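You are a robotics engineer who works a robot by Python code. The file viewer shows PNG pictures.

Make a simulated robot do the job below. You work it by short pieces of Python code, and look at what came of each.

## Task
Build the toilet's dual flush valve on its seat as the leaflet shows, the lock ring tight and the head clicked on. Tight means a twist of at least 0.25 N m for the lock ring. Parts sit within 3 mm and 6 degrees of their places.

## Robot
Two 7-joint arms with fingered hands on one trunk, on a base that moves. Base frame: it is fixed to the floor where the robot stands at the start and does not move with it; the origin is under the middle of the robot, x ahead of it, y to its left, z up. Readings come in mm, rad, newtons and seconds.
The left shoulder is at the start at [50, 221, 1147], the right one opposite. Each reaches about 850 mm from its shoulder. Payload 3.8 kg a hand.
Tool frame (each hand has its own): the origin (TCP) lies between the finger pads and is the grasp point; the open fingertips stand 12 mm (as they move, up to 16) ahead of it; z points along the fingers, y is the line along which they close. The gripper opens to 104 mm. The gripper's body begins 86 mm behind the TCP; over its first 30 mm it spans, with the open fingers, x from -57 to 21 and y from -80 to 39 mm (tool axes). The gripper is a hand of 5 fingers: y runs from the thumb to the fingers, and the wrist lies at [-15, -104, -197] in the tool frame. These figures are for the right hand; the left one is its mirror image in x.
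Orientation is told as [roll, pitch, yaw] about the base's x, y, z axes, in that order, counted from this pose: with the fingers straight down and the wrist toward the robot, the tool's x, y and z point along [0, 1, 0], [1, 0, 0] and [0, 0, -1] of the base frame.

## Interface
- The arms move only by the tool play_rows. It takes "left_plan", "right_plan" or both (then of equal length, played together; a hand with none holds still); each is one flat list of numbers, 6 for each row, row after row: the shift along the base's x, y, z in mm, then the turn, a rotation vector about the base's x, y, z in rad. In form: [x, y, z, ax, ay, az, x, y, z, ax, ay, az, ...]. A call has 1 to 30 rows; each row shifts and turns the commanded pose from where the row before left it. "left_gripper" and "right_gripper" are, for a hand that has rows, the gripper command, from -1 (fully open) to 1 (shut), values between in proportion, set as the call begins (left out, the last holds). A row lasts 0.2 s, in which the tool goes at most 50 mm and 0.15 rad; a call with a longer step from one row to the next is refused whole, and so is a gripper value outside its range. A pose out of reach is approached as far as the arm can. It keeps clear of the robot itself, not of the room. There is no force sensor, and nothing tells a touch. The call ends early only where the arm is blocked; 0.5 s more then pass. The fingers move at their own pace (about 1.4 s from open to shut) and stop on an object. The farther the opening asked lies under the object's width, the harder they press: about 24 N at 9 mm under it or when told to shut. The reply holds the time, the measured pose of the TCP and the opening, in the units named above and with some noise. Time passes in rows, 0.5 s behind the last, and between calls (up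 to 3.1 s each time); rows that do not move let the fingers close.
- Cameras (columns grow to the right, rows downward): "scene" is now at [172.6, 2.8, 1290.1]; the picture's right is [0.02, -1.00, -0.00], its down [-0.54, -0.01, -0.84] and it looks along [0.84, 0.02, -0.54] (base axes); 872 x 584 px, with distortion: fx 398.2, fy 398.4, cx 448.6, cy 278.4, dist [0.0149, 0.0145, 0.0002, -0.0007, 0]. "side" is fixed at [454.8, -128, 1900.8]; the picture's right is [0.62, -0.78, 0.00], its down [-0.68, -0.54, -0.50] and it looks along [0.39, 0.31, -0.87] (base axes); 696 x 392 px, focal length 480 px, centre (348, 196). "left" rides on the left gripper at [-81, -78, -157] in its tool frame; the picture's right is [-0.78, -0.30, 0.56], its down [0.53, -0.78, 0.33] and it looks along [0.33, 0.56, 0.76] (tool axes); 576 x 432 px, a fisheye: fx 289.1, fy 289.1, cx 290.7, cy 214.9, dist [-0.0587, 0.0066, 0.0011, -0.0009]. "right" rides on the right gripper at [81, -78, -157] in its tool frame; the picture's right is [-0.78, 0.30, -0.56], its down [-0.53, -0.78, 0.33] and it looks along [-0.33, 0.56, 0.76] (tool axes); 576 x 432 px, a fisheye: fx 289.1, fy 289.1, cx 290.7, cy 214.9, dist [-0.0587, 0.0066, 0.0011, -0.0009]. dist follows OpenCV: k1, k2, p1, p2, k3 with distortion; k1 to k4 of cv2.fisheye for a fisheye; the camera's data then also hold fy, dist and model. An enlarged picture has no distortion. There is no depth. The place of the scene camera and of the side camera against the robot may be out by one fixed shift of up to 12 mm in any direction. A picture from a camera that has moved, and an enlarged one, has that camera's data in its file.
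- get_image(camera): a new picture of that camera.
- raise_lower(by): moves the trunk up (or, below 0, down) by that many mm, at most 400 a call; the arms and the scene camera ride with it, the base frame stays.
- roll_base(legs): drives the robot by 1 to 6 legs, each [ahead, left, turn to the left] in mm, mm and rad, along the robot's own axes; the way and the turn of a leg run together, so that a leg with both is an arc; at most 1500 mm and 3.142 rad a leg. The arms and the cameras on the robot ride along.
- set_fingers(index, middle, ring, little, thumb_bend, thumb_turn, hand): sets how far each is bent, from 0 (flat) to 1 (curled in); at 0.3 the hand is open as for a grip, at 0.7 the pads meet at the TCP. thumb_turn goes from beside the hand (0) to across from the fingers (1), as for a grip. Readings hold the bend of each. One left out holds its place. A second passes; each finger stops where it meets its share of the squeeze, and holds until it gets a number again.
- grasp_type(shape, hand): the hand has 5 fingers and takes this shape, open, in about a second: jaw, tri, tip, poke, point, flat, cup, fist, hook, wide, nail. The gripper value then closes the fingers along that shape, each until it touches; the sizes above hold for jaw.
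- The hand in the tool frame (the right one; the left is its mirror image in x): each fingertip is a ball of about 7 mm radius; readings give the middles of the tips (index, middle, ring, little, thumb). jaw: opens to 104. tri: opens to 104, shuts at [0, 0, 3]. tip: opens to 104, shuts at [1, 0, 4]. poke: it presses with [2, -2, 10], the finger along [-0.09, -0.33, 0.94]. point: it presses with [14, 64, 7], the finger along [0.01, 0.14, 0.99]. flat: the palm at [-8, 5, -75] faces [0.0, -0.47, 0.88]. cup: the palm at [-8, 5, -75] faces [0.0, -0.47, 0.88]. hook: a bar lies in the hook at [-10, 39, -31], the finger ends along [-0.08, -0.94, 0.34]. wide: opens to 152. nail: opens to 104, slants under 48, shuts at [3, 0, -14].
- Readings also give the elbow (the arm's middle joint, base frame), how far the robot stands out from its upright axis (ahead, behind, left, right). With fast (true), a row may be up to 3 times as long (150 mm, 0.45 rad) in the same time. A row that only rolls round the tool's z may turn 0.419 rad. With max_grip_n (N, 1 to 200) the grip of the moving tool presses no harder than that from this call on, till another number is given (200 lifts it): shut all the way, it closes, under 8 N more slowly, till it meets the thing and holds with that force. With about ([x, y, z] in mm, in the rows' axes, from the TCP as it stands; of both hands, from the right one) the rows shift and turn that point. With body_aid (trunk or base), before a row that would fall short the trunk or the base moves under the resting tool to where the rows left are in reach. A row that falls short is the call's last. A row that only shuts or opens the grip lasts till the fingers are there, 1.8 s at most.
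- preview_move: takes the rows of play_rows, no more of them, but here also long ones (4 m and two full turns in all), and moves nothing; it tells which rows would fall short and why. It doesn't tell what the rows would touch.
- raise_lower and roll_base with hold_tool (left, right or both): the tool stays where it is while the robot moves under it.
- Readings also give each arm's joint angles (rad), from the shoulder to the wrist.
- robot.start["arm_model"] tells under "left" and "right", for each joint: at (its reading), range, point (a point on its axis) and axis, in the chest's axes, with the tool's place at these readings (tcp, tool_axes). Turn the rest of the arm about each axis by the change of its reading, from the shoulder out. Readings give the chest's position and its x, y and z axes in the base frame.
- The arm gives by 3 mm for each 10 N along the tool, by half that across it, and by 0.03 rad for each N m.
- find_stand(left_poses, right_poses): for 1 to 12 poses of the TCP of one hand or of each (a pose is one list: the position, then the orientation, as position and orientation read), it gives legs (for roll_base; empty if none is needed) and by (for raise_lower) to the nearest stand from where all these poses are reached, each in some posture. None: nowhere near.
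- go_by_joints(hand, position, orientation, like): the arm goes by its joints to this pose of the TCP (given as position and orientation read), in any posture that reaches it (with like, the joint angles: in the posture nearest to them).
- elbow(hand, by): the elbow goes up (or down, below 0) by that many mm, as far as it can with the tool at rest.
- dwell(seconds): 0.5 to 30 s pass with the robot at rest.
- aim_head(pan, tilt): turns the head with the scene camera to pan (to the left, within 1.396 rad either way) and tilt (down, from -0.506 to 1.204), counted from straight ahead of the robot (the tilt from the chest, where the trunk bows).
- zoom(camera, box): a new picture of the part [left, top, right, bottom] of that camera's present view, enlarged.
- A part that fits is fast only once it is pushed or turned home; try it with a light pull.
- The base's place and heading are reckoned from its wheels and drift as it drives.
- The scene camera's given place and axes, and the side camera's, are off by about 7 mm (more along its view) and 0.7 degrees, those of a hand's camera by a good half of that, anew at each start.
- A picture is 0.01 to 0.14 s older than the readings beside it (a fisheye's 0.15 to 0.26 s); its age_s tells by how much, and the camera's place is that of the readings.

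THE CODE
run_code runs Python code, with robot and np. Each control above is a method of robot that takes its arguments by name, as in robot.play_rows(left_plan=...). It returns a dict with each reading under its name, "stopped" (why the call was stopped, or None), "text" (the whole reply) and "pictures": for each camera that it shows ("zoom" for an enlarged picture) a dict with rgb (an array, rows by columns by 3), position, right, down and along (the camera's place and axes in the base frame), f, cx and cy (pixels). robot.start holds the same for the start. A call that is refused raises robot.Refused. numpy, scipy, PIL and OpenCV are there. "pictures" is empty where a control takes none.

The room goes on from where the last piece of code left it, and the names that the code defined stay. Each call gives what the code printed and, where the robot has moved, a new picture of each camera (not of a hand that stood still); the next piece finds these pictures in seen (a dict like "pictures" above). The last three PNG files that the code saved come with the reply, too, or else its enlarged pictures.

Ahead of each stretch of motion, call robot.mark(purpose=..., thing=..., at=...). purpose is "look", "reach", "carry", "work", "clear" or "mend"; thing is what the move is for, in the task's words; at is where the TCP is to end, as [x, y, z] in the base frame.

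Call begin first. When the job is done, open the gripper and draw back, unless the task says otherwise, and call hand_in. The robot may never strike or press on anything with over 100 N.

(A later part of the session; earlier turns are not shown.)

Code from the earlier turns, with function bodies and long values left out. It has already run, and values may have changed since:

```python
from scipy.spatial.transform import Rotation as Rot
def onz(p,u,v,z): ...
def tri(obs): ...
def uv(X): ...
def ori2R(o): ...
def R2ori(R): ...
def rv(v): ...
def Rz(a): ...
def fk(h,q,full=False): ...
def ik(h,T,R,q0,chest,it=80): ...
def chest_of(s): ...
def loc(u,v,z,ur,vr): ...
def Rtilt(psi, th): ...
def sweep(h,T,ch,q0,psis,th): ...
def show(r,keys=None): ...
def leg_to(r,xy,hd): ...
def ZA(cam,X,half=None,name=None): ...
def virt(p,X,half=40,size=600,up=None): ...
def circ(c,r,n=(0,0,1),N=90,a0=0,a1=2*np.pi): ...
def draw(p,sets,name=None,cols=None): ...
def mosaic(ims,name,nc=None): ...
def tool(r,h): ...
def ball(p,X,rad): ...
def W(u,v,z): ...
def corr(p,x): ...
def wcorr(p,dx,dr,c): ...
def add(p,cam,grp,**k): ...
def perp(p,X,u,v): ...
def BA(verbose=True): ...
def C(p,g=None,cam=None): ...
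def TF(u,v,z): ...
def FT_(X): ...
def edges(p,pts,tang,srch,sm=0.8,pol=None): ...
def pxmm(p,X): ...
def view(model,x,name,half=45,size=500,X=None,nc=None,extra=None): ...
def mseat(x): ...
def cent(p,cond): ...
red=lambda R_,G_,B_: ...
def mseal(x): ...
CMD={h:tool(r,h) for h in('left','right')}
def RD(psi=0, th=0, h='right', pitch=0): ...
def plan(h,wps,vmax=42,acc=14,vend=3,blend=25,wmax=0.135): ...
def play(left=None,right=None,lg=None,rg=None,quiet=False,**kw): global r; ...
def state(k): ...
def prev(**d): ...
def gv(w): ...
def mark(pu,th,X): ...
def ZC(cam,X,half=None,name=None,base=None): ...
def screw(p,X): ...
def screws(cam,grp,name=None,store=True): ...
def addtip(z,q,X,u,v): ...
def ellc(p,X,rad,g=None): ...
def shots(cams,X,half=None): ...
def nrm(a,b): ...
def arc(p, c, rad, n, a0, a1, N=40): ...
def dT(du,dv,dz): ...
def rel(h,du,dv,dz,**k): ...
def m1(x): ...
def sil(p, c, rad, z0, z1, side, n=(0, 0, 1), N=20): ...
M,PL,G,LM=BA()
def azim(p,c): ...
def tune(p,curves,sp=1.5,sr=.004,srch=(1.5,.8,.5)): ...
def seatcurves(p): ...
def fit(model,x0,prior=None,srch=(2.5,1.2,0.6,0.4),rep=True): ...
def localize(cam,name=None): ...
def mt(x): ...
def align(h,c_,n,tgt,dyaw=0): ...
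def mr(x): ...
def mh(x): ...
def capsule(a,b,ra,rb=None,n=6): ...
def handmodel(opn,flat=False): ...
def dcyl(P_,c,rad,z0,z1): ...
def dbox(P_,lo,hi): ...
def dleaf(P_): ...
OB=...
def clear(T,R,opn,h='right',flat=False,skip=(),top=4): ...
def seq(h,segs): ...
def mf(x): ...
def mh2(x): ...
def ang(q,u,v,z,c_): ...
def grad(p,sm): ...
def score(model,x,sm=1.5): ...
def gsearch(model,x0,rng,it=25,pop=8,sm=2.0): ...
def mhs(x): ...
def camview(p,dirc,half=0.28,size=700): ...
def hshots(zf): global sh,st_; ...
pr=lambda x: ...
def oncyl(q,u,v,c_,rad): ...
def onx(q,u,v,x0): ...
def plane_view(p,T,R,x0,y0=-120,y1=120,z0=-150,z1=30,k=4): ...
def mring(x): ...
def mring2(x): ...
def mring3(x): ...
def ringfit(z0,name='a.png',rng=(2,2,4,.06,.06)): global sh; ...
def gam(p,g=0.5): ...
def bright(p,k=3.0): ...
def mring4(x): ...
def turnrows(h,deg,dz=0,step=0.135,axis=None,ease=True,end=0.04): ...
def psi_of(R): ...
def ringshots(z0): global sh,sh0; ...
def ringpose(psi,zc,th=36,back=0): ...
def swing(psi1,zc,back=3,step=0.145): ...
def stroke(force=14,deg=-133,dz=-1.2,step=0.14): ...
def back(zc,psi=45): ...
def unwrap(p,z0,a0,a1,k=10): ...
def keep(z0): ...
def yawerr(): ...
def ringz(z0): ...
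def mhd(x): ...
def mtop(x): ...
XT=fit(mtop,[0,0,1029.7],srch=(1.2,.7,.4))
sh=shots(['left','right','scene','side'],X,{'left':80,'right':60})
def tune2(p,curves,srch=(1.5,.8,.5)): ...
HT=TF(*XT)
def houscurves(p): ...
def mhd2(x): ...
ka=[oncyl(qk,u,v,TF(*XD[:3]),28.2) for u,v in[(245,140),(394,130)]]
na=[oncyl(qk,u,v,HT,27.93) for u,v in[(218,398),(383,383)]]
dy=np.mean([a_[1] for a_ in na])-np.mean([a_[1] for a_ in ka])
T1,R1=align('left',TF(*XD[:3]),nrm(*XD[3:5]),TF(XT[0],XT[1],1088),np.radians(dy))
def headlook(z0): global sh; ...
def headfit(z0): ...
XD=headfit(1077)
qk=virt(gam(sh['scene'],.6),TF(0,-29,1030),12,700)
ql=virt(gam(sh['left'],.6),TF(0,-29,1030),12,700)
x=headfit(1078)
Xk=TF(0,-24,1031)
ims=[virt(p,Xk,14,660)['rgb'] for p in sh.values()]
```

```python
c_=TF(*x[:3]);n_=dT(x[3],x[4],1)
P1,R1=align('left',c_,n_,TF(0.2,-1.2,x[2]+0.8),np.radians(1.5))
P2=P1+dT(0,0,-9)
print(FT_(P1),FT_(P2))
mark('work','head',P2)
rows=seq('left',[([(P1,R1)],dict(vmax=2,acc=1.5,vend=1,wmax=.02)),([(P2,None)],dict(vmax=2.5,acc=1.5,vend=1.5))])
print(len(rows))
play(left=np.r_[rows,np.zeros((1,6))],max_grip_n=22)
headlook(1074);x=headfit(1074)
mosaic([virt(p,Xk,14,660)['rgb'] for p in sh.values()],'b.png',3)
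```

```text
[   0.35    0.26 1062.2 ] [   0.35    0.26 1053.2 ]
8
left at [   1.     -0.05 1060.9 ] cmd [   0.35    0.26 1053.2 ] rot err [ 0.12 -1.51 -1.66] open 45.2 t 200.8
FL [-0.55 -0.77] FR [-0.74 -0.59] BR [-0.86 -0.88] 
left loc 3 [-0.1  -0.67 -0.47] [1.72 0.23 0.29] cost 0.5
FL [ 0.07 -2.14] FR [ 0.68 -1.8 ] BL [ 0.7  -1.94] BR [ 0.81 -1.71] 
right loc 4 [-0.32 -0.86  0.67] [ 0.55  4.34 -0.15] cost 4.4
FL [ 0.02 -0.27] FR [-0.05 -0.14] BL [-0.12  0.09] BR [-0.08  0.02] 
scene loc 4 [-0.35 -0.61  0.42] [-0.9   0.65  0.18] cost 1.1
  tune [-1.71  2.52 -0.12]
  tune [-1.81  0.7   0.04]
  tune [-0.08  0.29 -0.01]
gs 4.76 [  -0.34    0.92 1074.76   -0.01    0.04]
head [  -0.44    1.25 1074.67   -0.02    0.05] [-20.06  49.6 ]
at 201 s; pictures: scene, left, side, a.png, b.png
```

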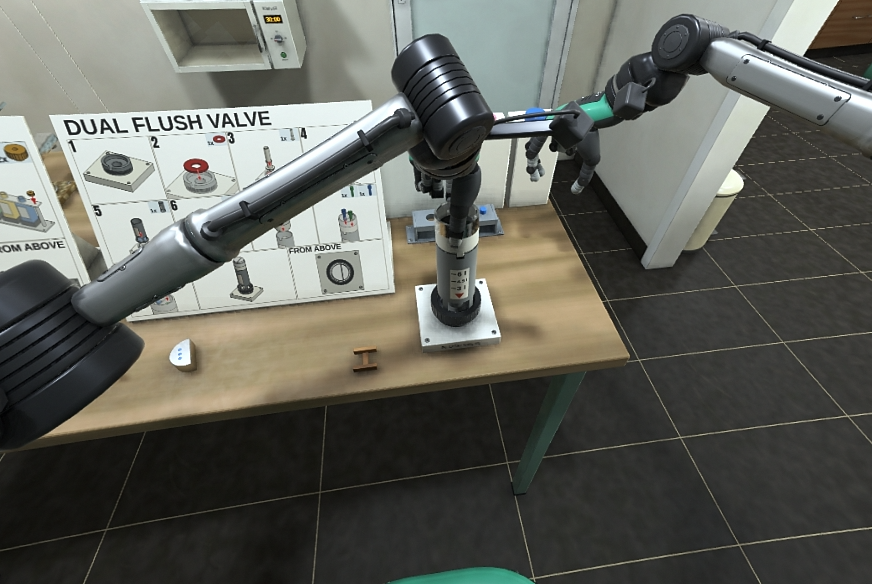

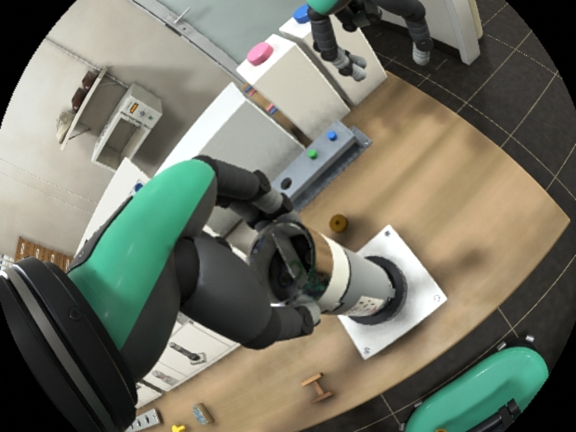

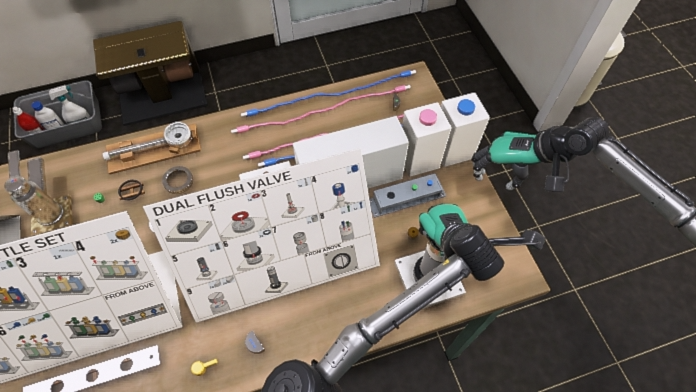

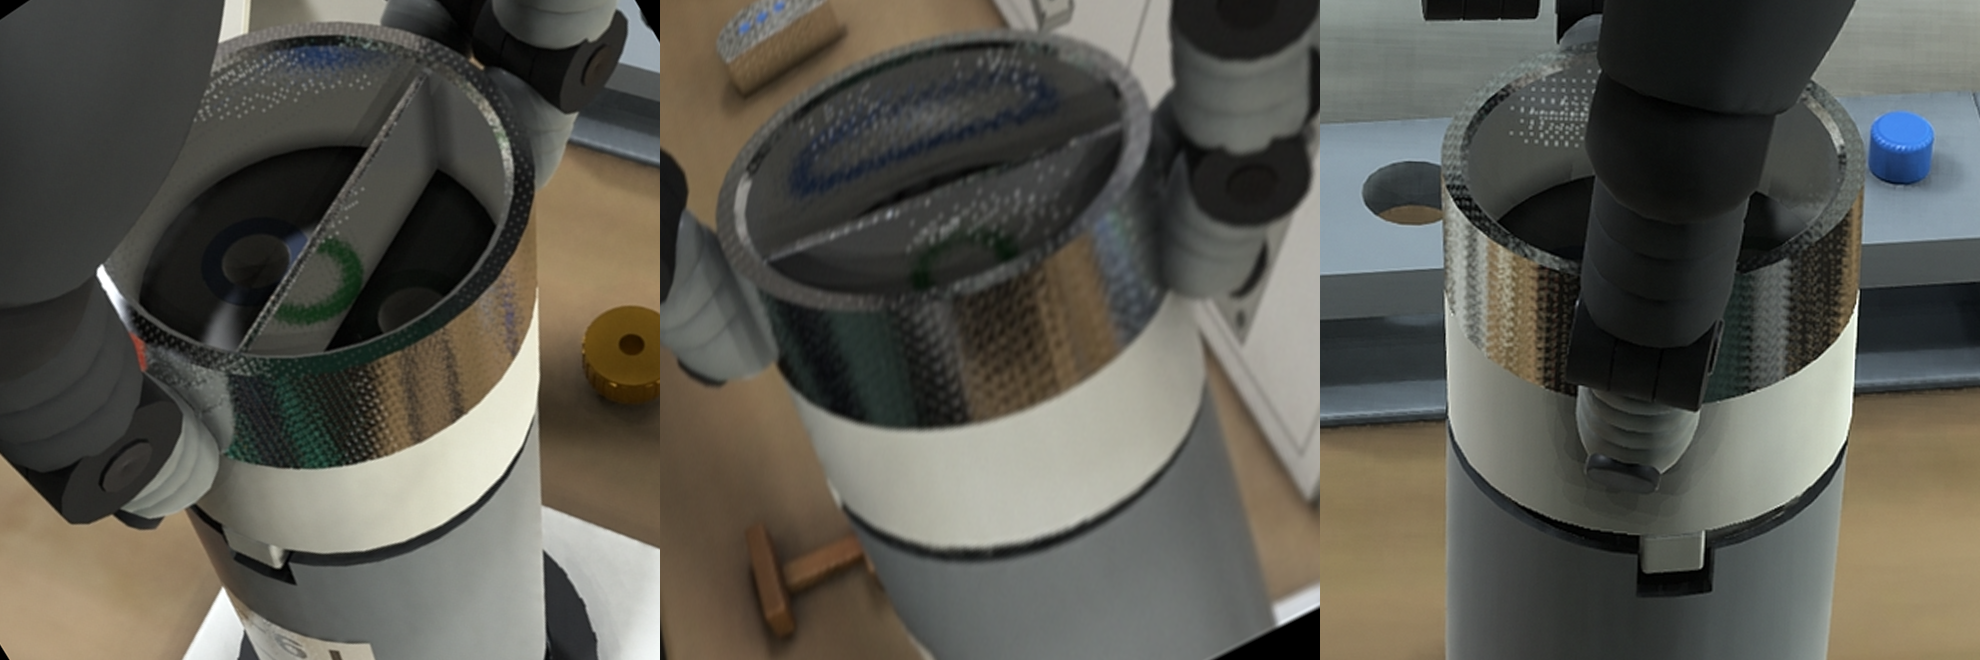

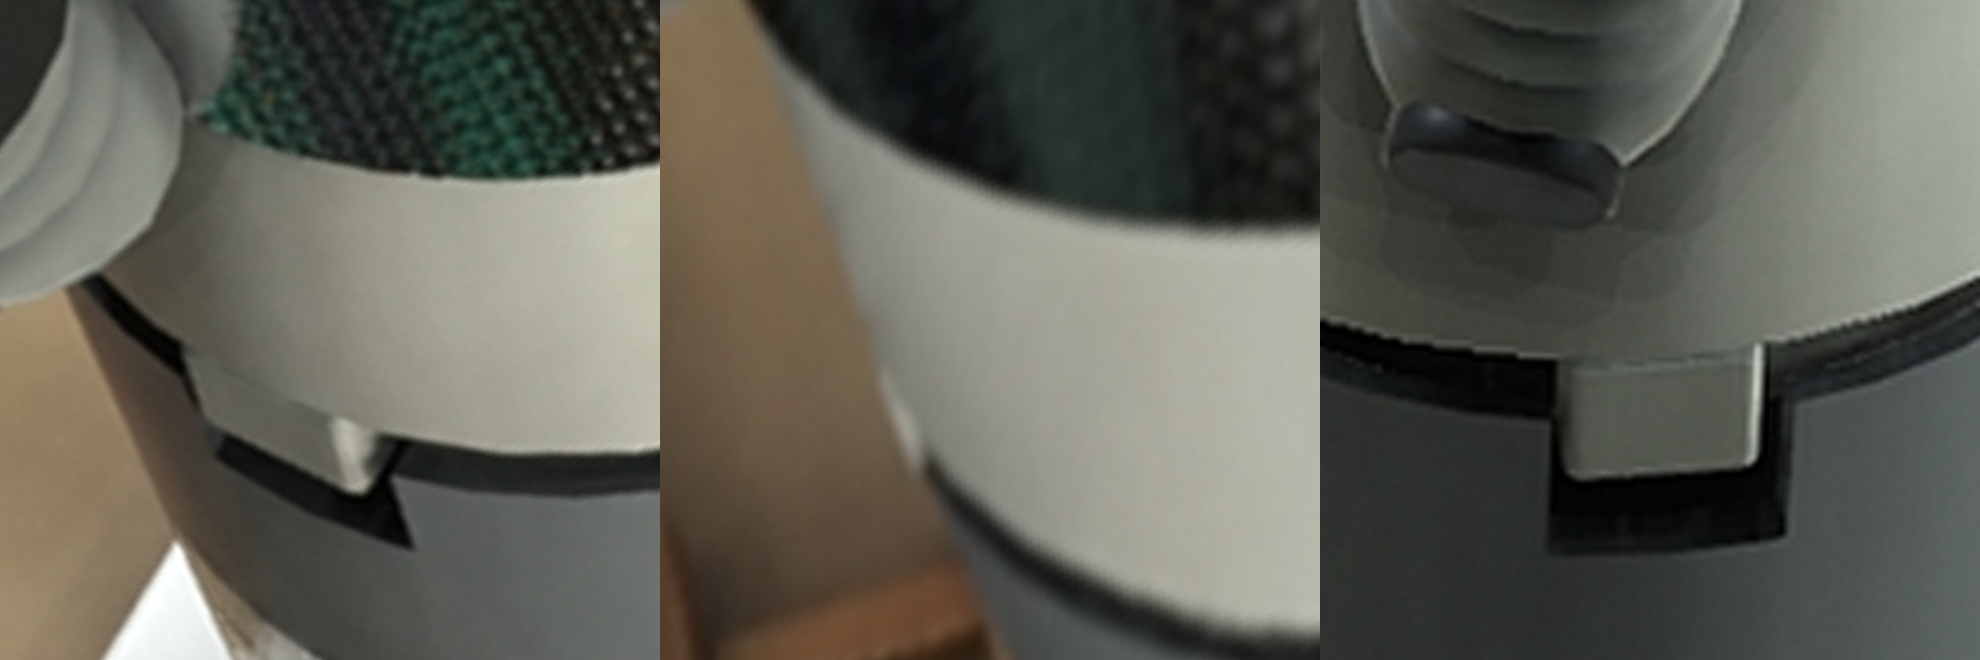

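```python
n_=dT(x[3],x[4],1);n_/=np.linalg.norm(n_);c_=TF(*x[:3])-42*n_
print(FT_(c_))
P1,R1=align('left',c_,n_,TF(0.1,-1.4,FT_(c_)[2]-1.5),0)
print(FT_(P1),Rot.from_matrix(R1@CMD['left'][1].T).as_rotvec())
mark('work','head',P1)
rows=seq('left',[([(P1,R1)],dict(vmax=1.5,acc=1,vend=1,wmax=.015))])
print(len(rows))
play(left=np.r_[rows,np.zeros((1,6))])
headlook(1074);x=headfit(1073)
mosaic([virt(p,Xk,14,660)['rgb'] for p in sh.values()],'b.png',3)
```

```text
[   0.4    -0.83 1032.73]
[   0.46   -1.33 1051.73] [ 0.05 -0.01 -0.  ]
5
left at [  -0.01   -1.64 1057.8 ] cmd [   0.46   -1.33 1051.73] rot err [-0.84 -4.59 -5.35] open 45.2 t 202.3
FL [ 0.47 -0.38] FR [0.11 0.38] BR [ 0.09 -0.31] 
left loc 3 [-0.34  0.18 -0.42] [1.75 0.05 1.88] cost 3.3
FL [ 0.22 -2.06] FR [ 0.61 -1.48] BL [ 0.74 -1.77] BR [ 0.8  -1.53] 
right loc 4 [-0.41 -0.7   0.6 ] [0.57 4.16 0.55] cost 5.0
FL [ 0.2  -0.27] FR [ 0.03 -0.02] BL [0.05 0.15] BR [0.09 0.02] 
scene loc 4 [-0.25 -0.56  0.12] [-0.89  0.28  0.11] cost 1.7
  tune [-3.19  1.29 -0.3 ]
  tune [ 0.38  1.07 -0.29]
  tune [-0.87 -0.31 -0.09]
gs 4.91 [   0.47   -0.84 1072.49    0.01    0.01]
head [   0.49   -1.21 1072.77    0.01   -0.  ] [ 6.07 -0.69]
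at 202 s; pictures: scene, side, a.png, b.png
```

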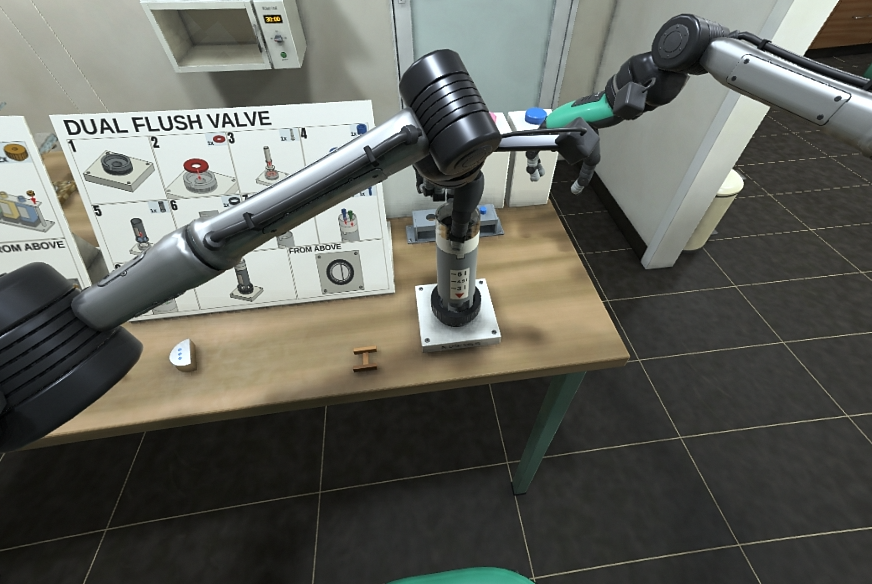

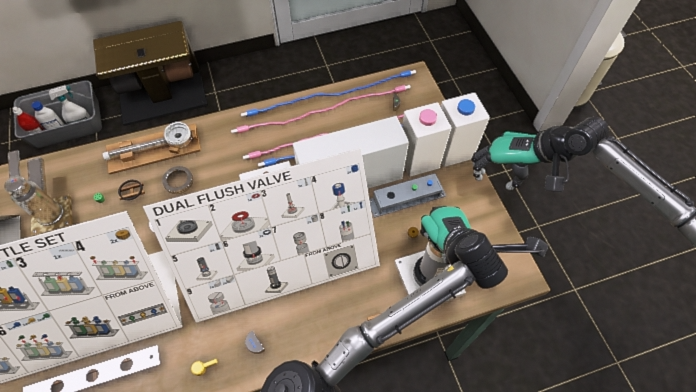

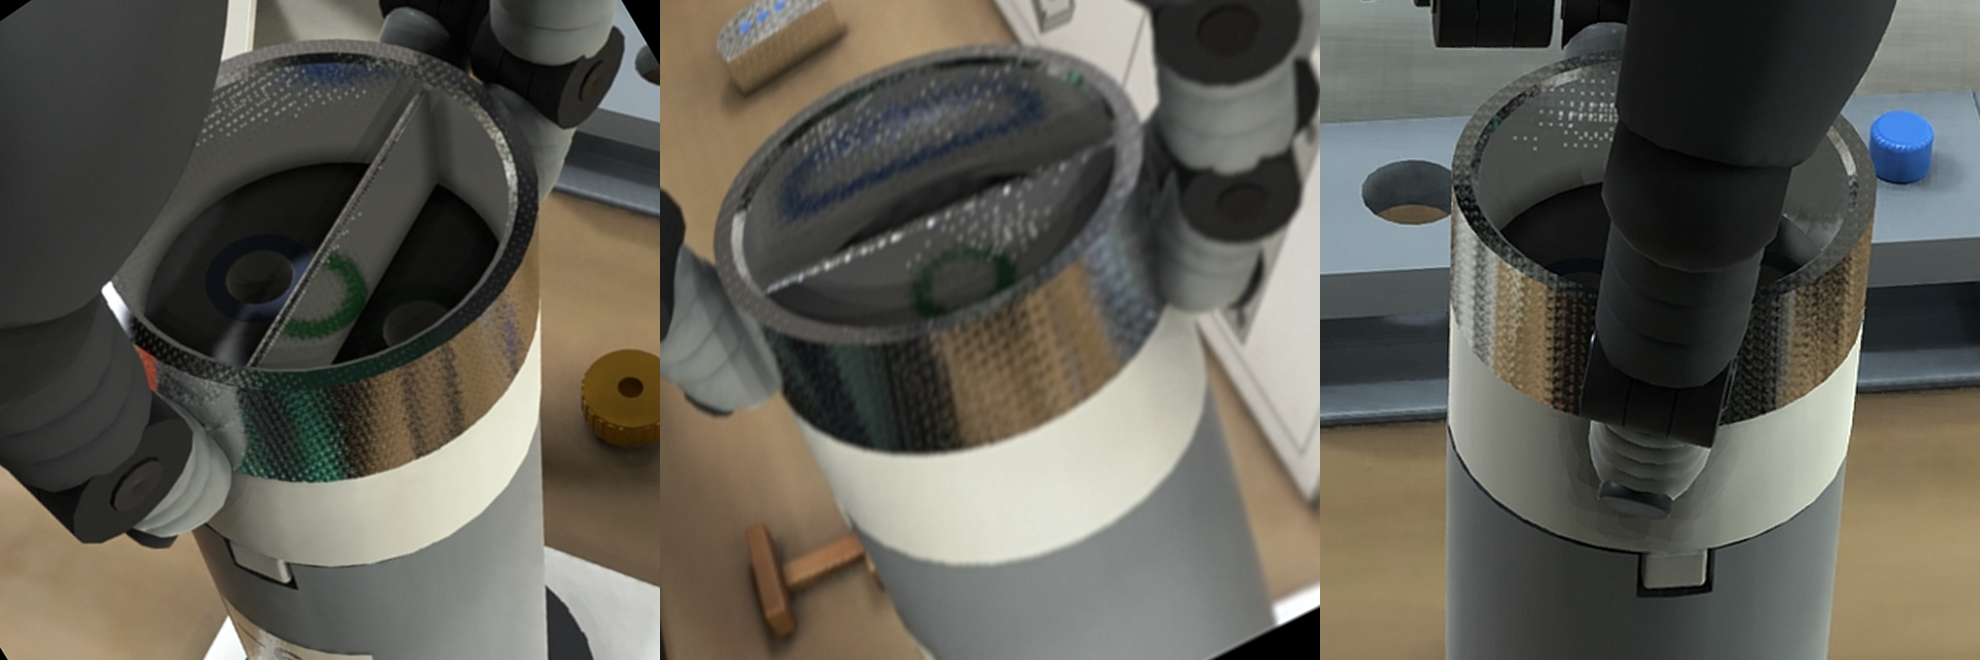

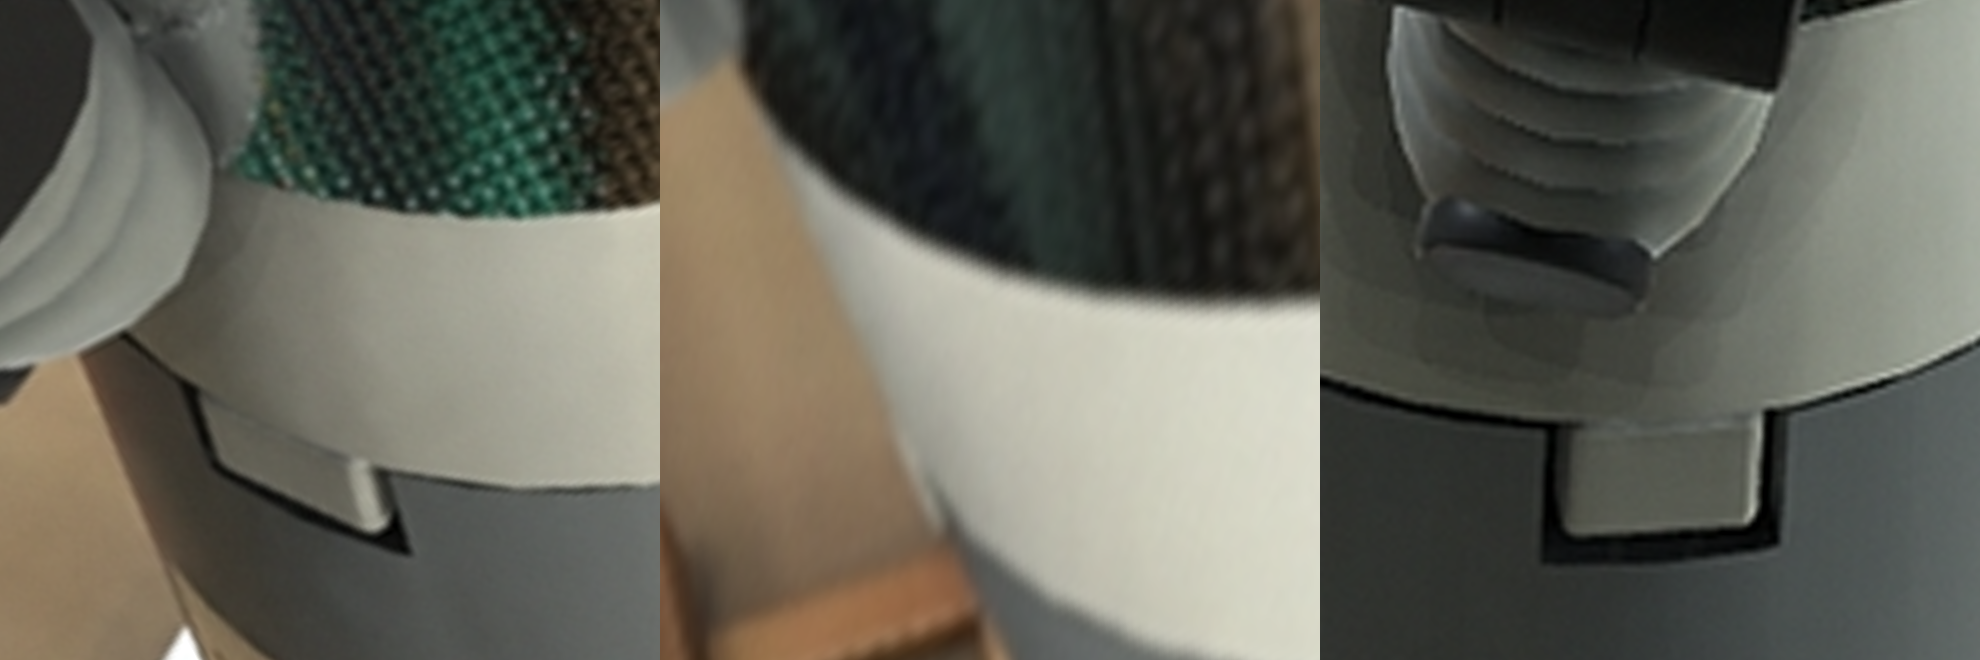

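```python
P1=CMD['left'][0]+dT(0,0,10.0)
mark('work','head',P1)
play(left=np.r_[plan('left',[(P1,None)],vmax=3,acc=2,vend=1),np.zeros((1,6))])
headlook(1074);x=headfit(1073)
mosaic([virt(p,Xk,14,660)['rgb'] for p in sh.values()],'b.png',3)
```

```text
left at [   0.83   -2.41 1061.5 ] cmd [   0.46   -1.33 1061.73] rot err [ 0.84 -0.83 -3.18] open 44.0 t 203.7
FL [0.33 0.97] BR [0.2  1.07] 
left loc 2 [ 0.08  0.43 -0.45] [-0.86  0.73  1.03] cost 0.3
FL [ 0.11 -1.34] FR [ 0.23 -0.64] BL [ 0.69 -1.34] BR [ 0.52 -1.06] 
right loc 4 [-0.26 -0.39 -0.07] [0.63 3.63 0.32] cost 5.9
FL [ 0.17 -0.28] BL [-0.02  0.16] BR [-0.01  0.09] 
scene loc 3 [-0.54 -0.5   0.42] [-0.83  0.83  0.87] cost 1.6
  tune [-0.31  3.24 -0.2 ]
  tune [-4.68 -1.15  0.15]
  tune [-0.85  0.08  0.16]
gs 4.95 [   1.29   -2.15 1072.97    0.03   -0.03]
head [   1.2    -2.18 1073.06    0.03   -0.03] [ 28.76 -31.17]
at 204 s; pictures: scene, side, a.png, b.png
```

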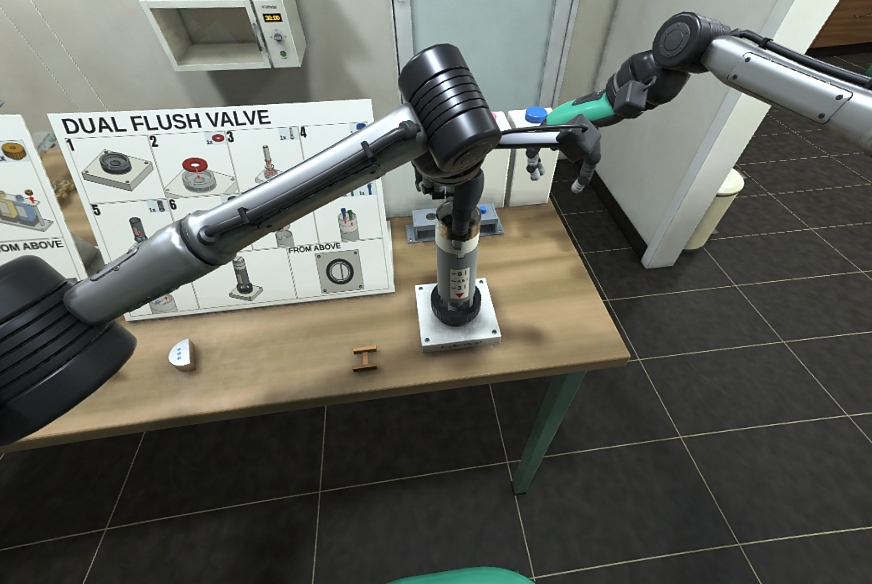

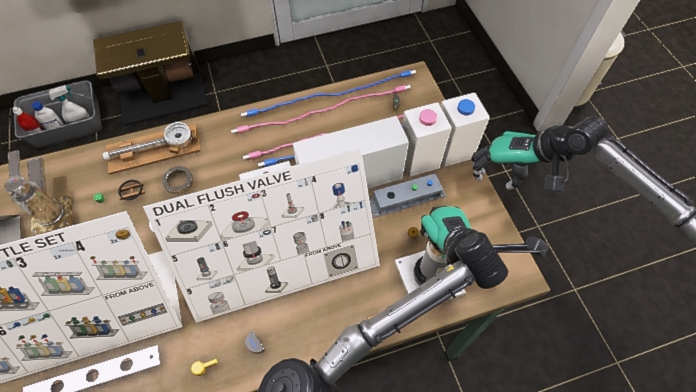

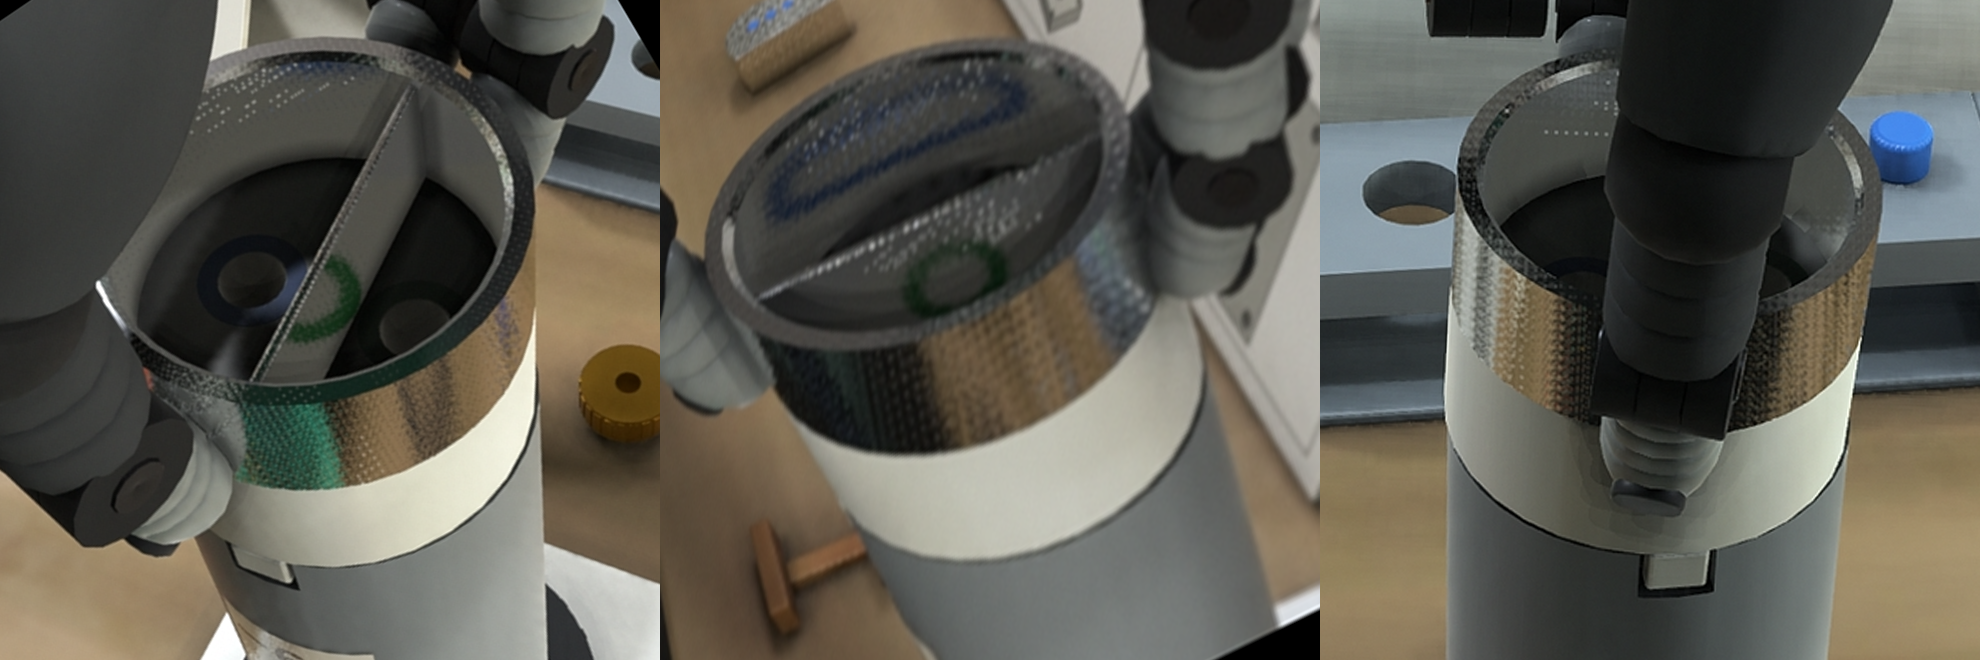

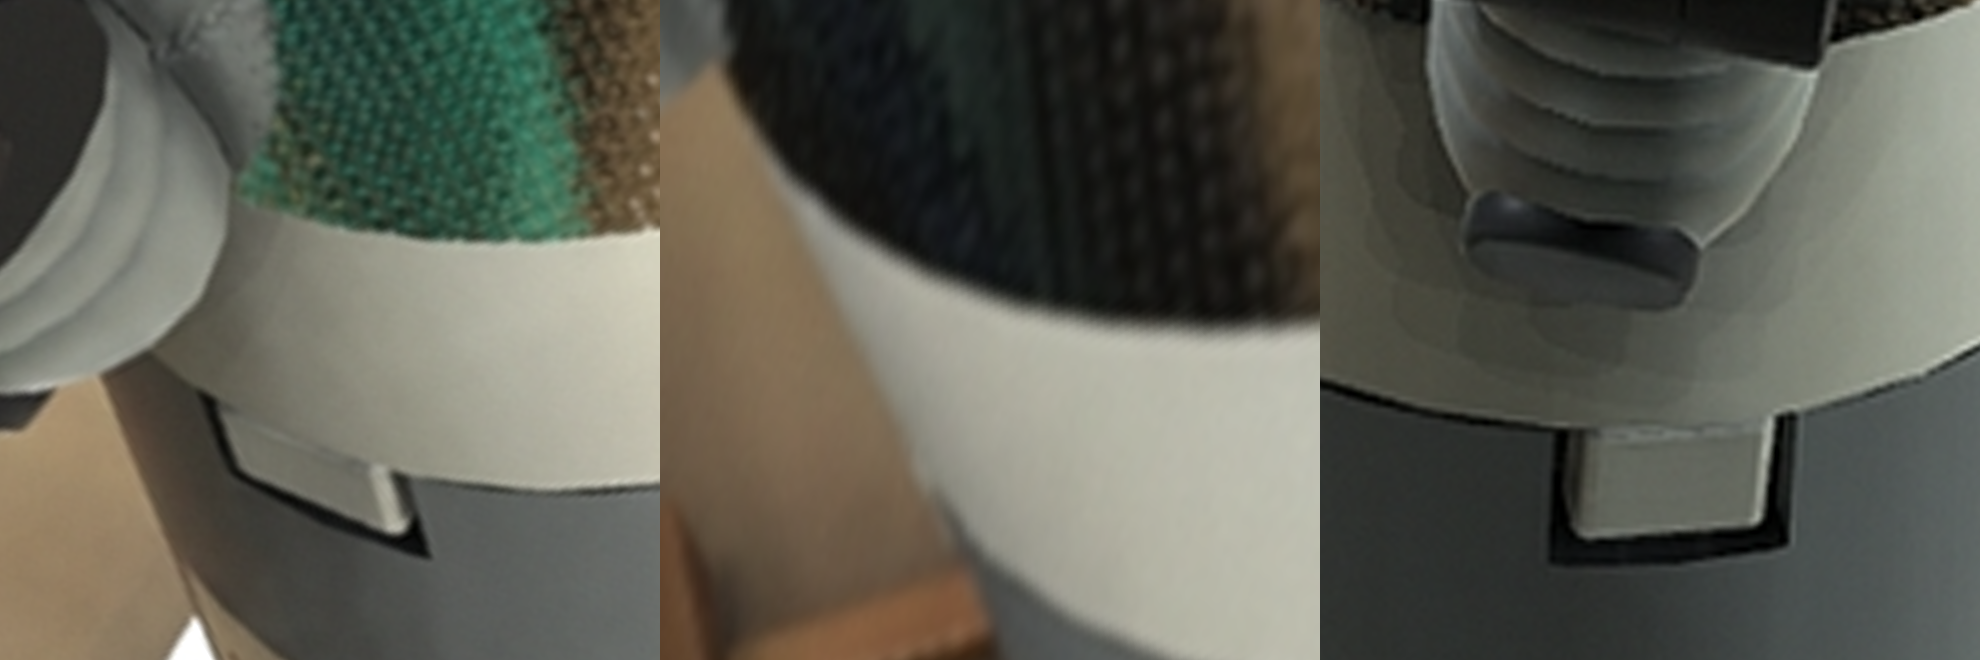

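```python
n_=dT(x[3],x[4],1);n_/=np.linalg.norm(n_);c_=TF(*x[:3])-42*n_
P1,R1=align('left',c_,dT(x[3]*.6,x[4]*.6,1),c_+dT(0,0,3.8),0)
print(FT_(P1))
mark('work','head',P1)
play(left=np.r_[plan('left',[(P1,R1)],vmax=2,acc=2,vend=1,wmax=.02),np.zeros((1,6))])
headlook(1074);x=headfit(1073)
mosaic([virt(p,Xk,14,660)['rgb'] for p in sh.values()],'b.png',3)
```

```text
[  -0.07   -0.75 1065.54]
left at [   0.44   -1.23 1061.7 ] cmd [  -0.07   -0.75 1065.54] rot err [3.01 3.06 3.27] open 42.9 t 204.8
FL [0.01 0.  ] FR [-0.01  0.24] BR [-0.12  0.39] 
left loc 3 [ 0.2  -0.01  0.19] [0.12 0.64 1.82] cost 0.5
FL [ 0.04 -3.62] FR [ 0.78 -2.88] BL [ 0.47 -3.19] BR [ 0.71 -2.74] 
right loc 4 [-0.01 -1.02  1.26] [-0.76  5.64  1.68] cost 6.4
FL [-0.08 -0.23] FR [-0.06 -0.22] BL [-0.05  0.09] BR [-0.01  0.03] 
scene loc 4 [-0.06 -0.63  0.6 ] [-0.95  0.15 -0.33] cost 0.8
  tune [ 0.37  4.9  -0.23]
  tune [-6.05 -1.9   0.37]
  tune [-1.88  0.12  0.2 ]
gs 4.93 [   1.66   -2.68 1073.54    0.04   -0.04]
head [   1.4    -2.95 1073.4     0.04   -0.04] [ 36.35 -43.73]
at 205 s; pictures: scene, side, a.png, b.png
```

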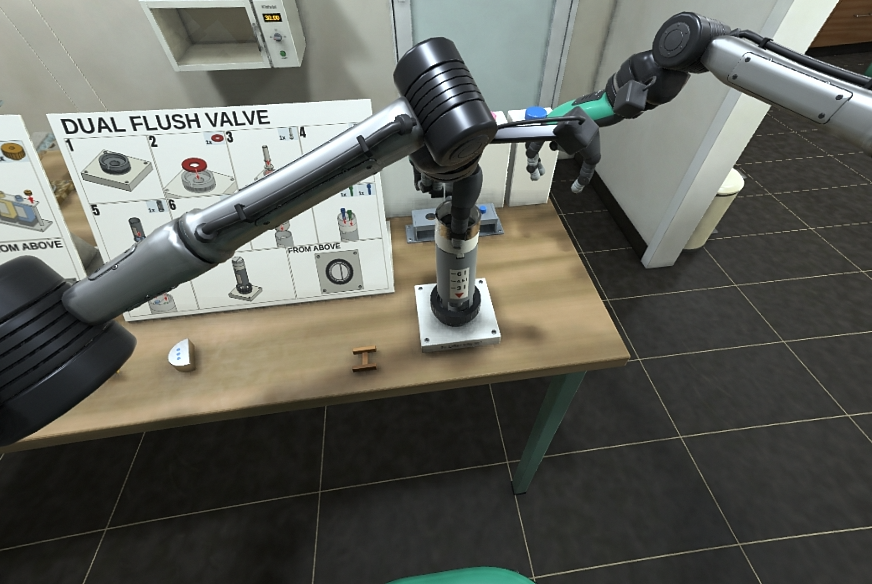

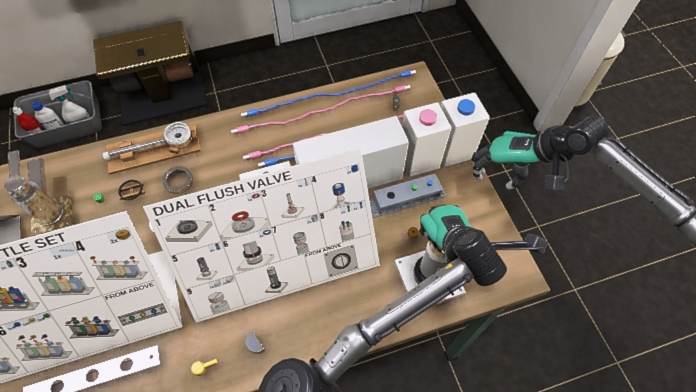

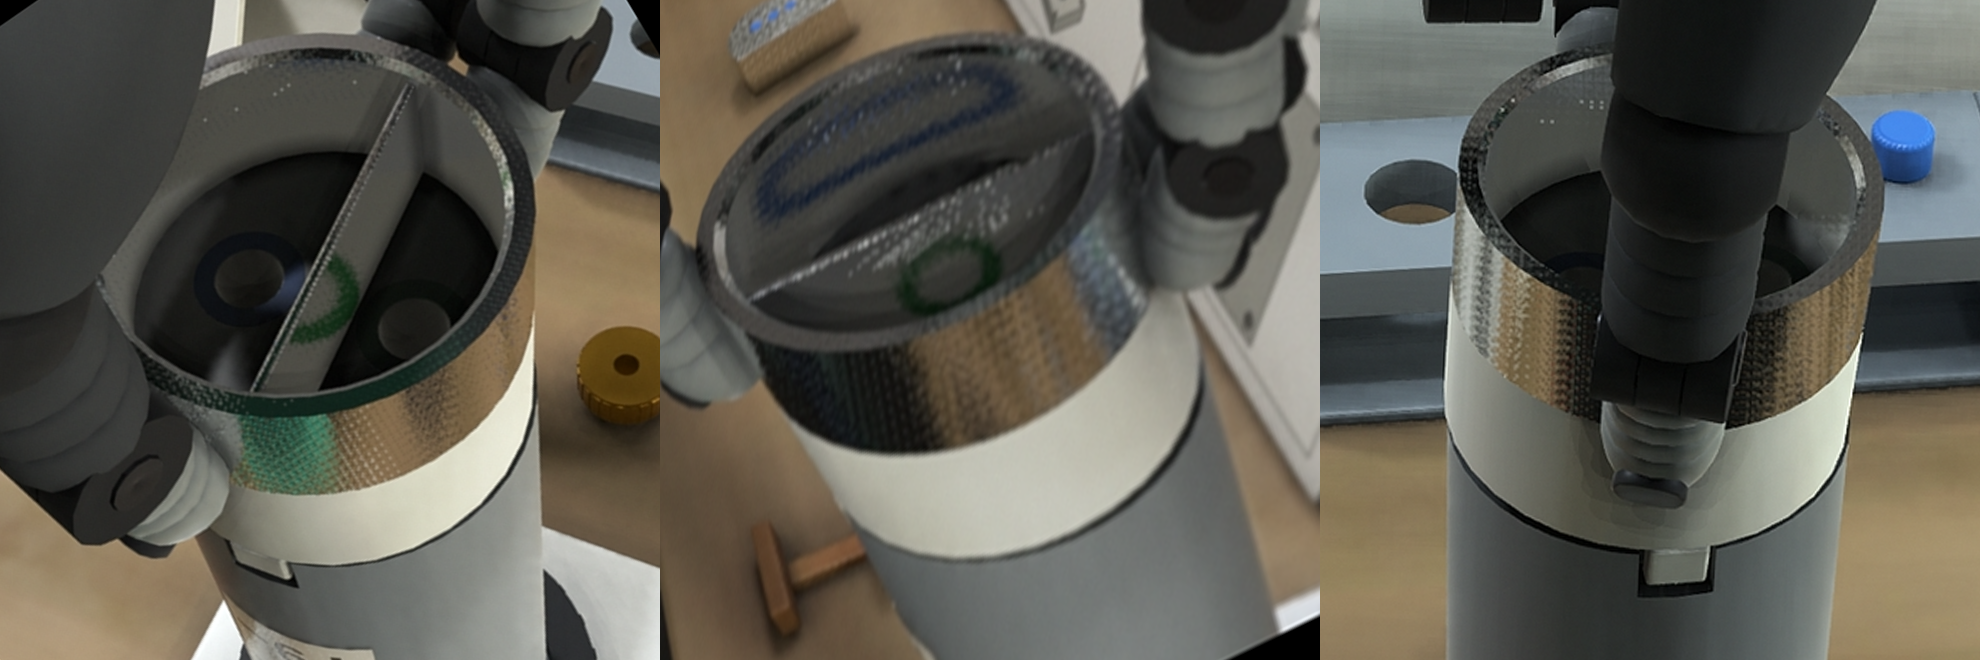

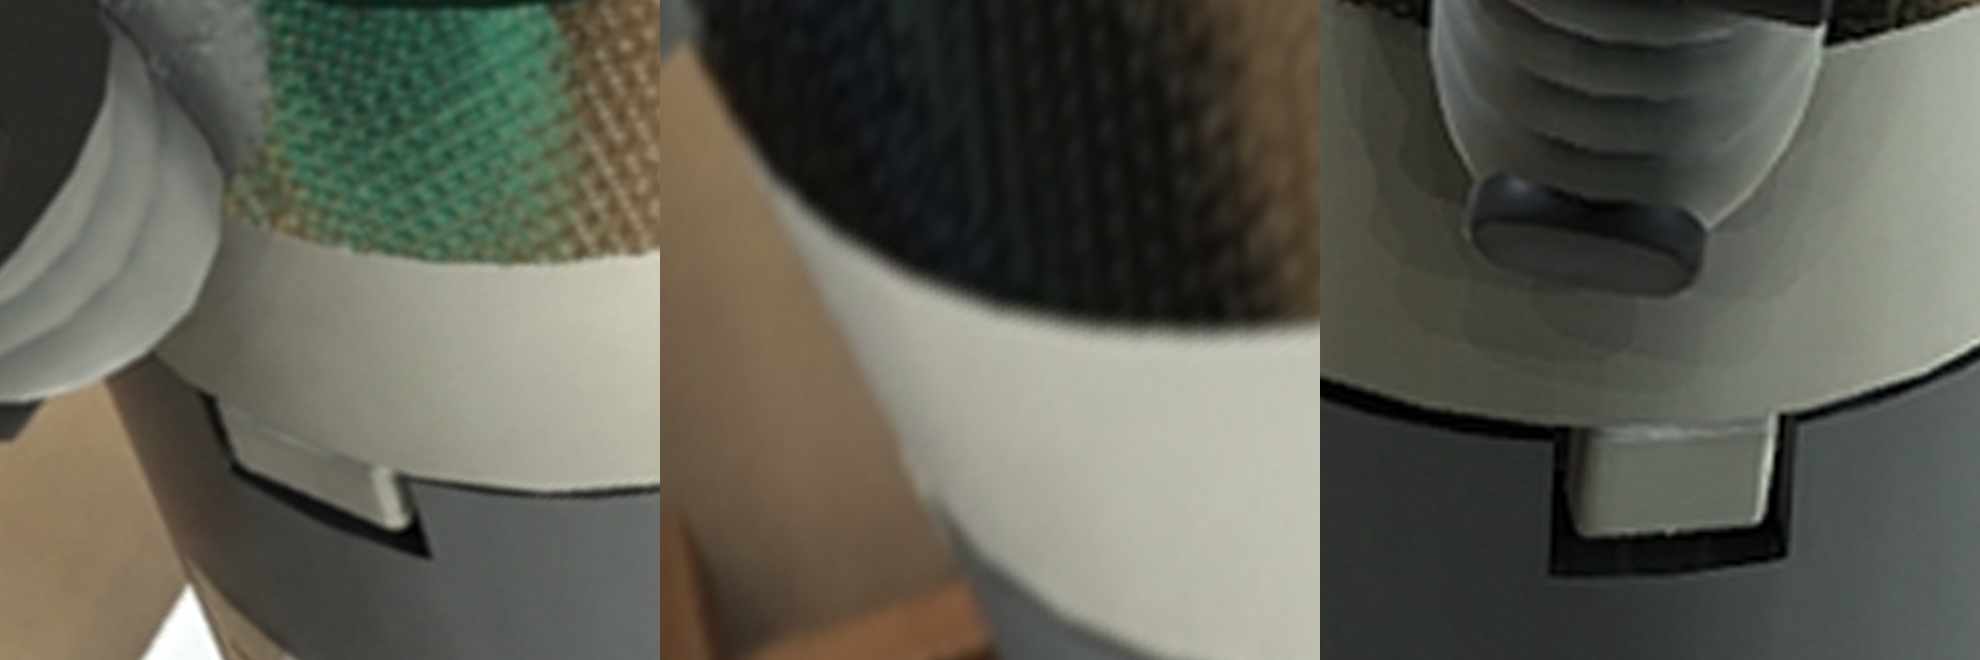

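```python
P1=TF(-0.3,-0.3,1058.5)
mark('work','head',P1)
play(left=plan('left',[(P1,None)],vmax=4,acc=3,vend=1.5))
mark('clear','head',TF(-0.3,-0.3,1058.5))
play(left=np.zeros((1,6)),lg=gv(76))
headlook(1074);x=headfit(1073)
mosaic([virt(p,Xk,14,660)['rgb'] for p in sh.values()],'b.png',3)
print(OB); print({k:(FT_(v) if np.size(v)==3 else v) for k,v in LM.items()})
```

```text
left at [  -0.52   -0.65 1060.2 ] cmd [  -0.3   -0.3 1058.5] rot err [ 3.32 -1.05  5.16] open 43.8 t 205.7
left at [  -0.12   -0.52 1057.7 ] cmd [  -0.3   -0.3 1058.5] rot err [-1.44  0.78  4.19] open 77.8 t 207.4
FL [-0.41  0.04] FR [-0.59  0.27] BR [-0.63  0.07] 
left loc 3 [ 0.16 -0.25 -0.56] [0.75 0.63 0.73] cost 0.6
FL [ 0.25 -3.36] FR [ 0.84 -2.73] BL [ 0.63 -3.04] BR [ 0.82 -2.6 ] 
right loc 4 [-0.11 -1.02  1.14] [-0.37  5.64  1.45] cost 5.5
FL [ 0.01 -0.22] FR [-0.03 -0.04] BL [-0.03  0.16] BR [0.02 0.08] 
scene loc 4 [-0.08 -0.59  0.39] [-0.97  0.16  0.08] cost 1.0
  tune [-4.03  6.74 -0.23]
  tune [-7.77 -2.09  0.04]
  tune [-2.2   0.3  -0.14]
gs 4.98 [  -0.86   -0.67 1071.93   -0.03    0.01]
head [  -0.84   -0.52 1072.18   -0.03    0.02] [-26.92  17.52]
{'table': <function <lambda> at 0x7f36ff4c0860>, 'plate': <function <lambda> at 0x7f36ff4c09a0>, 'leaf': <function dleaf at 0x7f36ff4c0900>, 'box': <function <lambda> at 0x7f36ff4c0a40>, 'box2': <function <lambda> at 0x7f36ff4c0ae0>, 'rack': <function <lambda> at 0x7f36ff4c0c20>, 'brass': <function <lambda> at 0x7f36ff4c0b80>, 'housing': <function <lambda> at 0x7f36ff46bce0>, 'ring': <function <lambda> at 0x7f36ff4c0f40>}
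{'brass': array([  7.58, 114.5 , 875.25]), 'd1': array([-409.49,  -13.96,  880.09]), 'd2': array([-407.01,  -21.67,  880.13]), 'd3': array([-404.6 ,  -29.22,  880.11]), 'hb': array([-304.55,    1.54,  891.1 ]), 'hg': array([-283.79,   -9.46,  889.89]), 'rackFL': array([-58.13, 190.93, 865.8 ]), 'rackFR': array([117.74, 191.09, 865.49]), 'rodB': array([ 84.96, 209.07, 910.41]), 'rodG': array([ 45.09, 210.06, 909.73]), 'seal': array([-145.04,  -59.84,  874.05]), 'FL': array([-50.95, -50.95, 881.19]), 'FR': array([ 50.95, -50.95, 881.19]), 'BL': array([-50.95,  50.95, 881.19]), 'BR': array([ 50.95,  50.95, 881.19])}
at 207 s; pictures: scene, left, side, a.png, b.png
```

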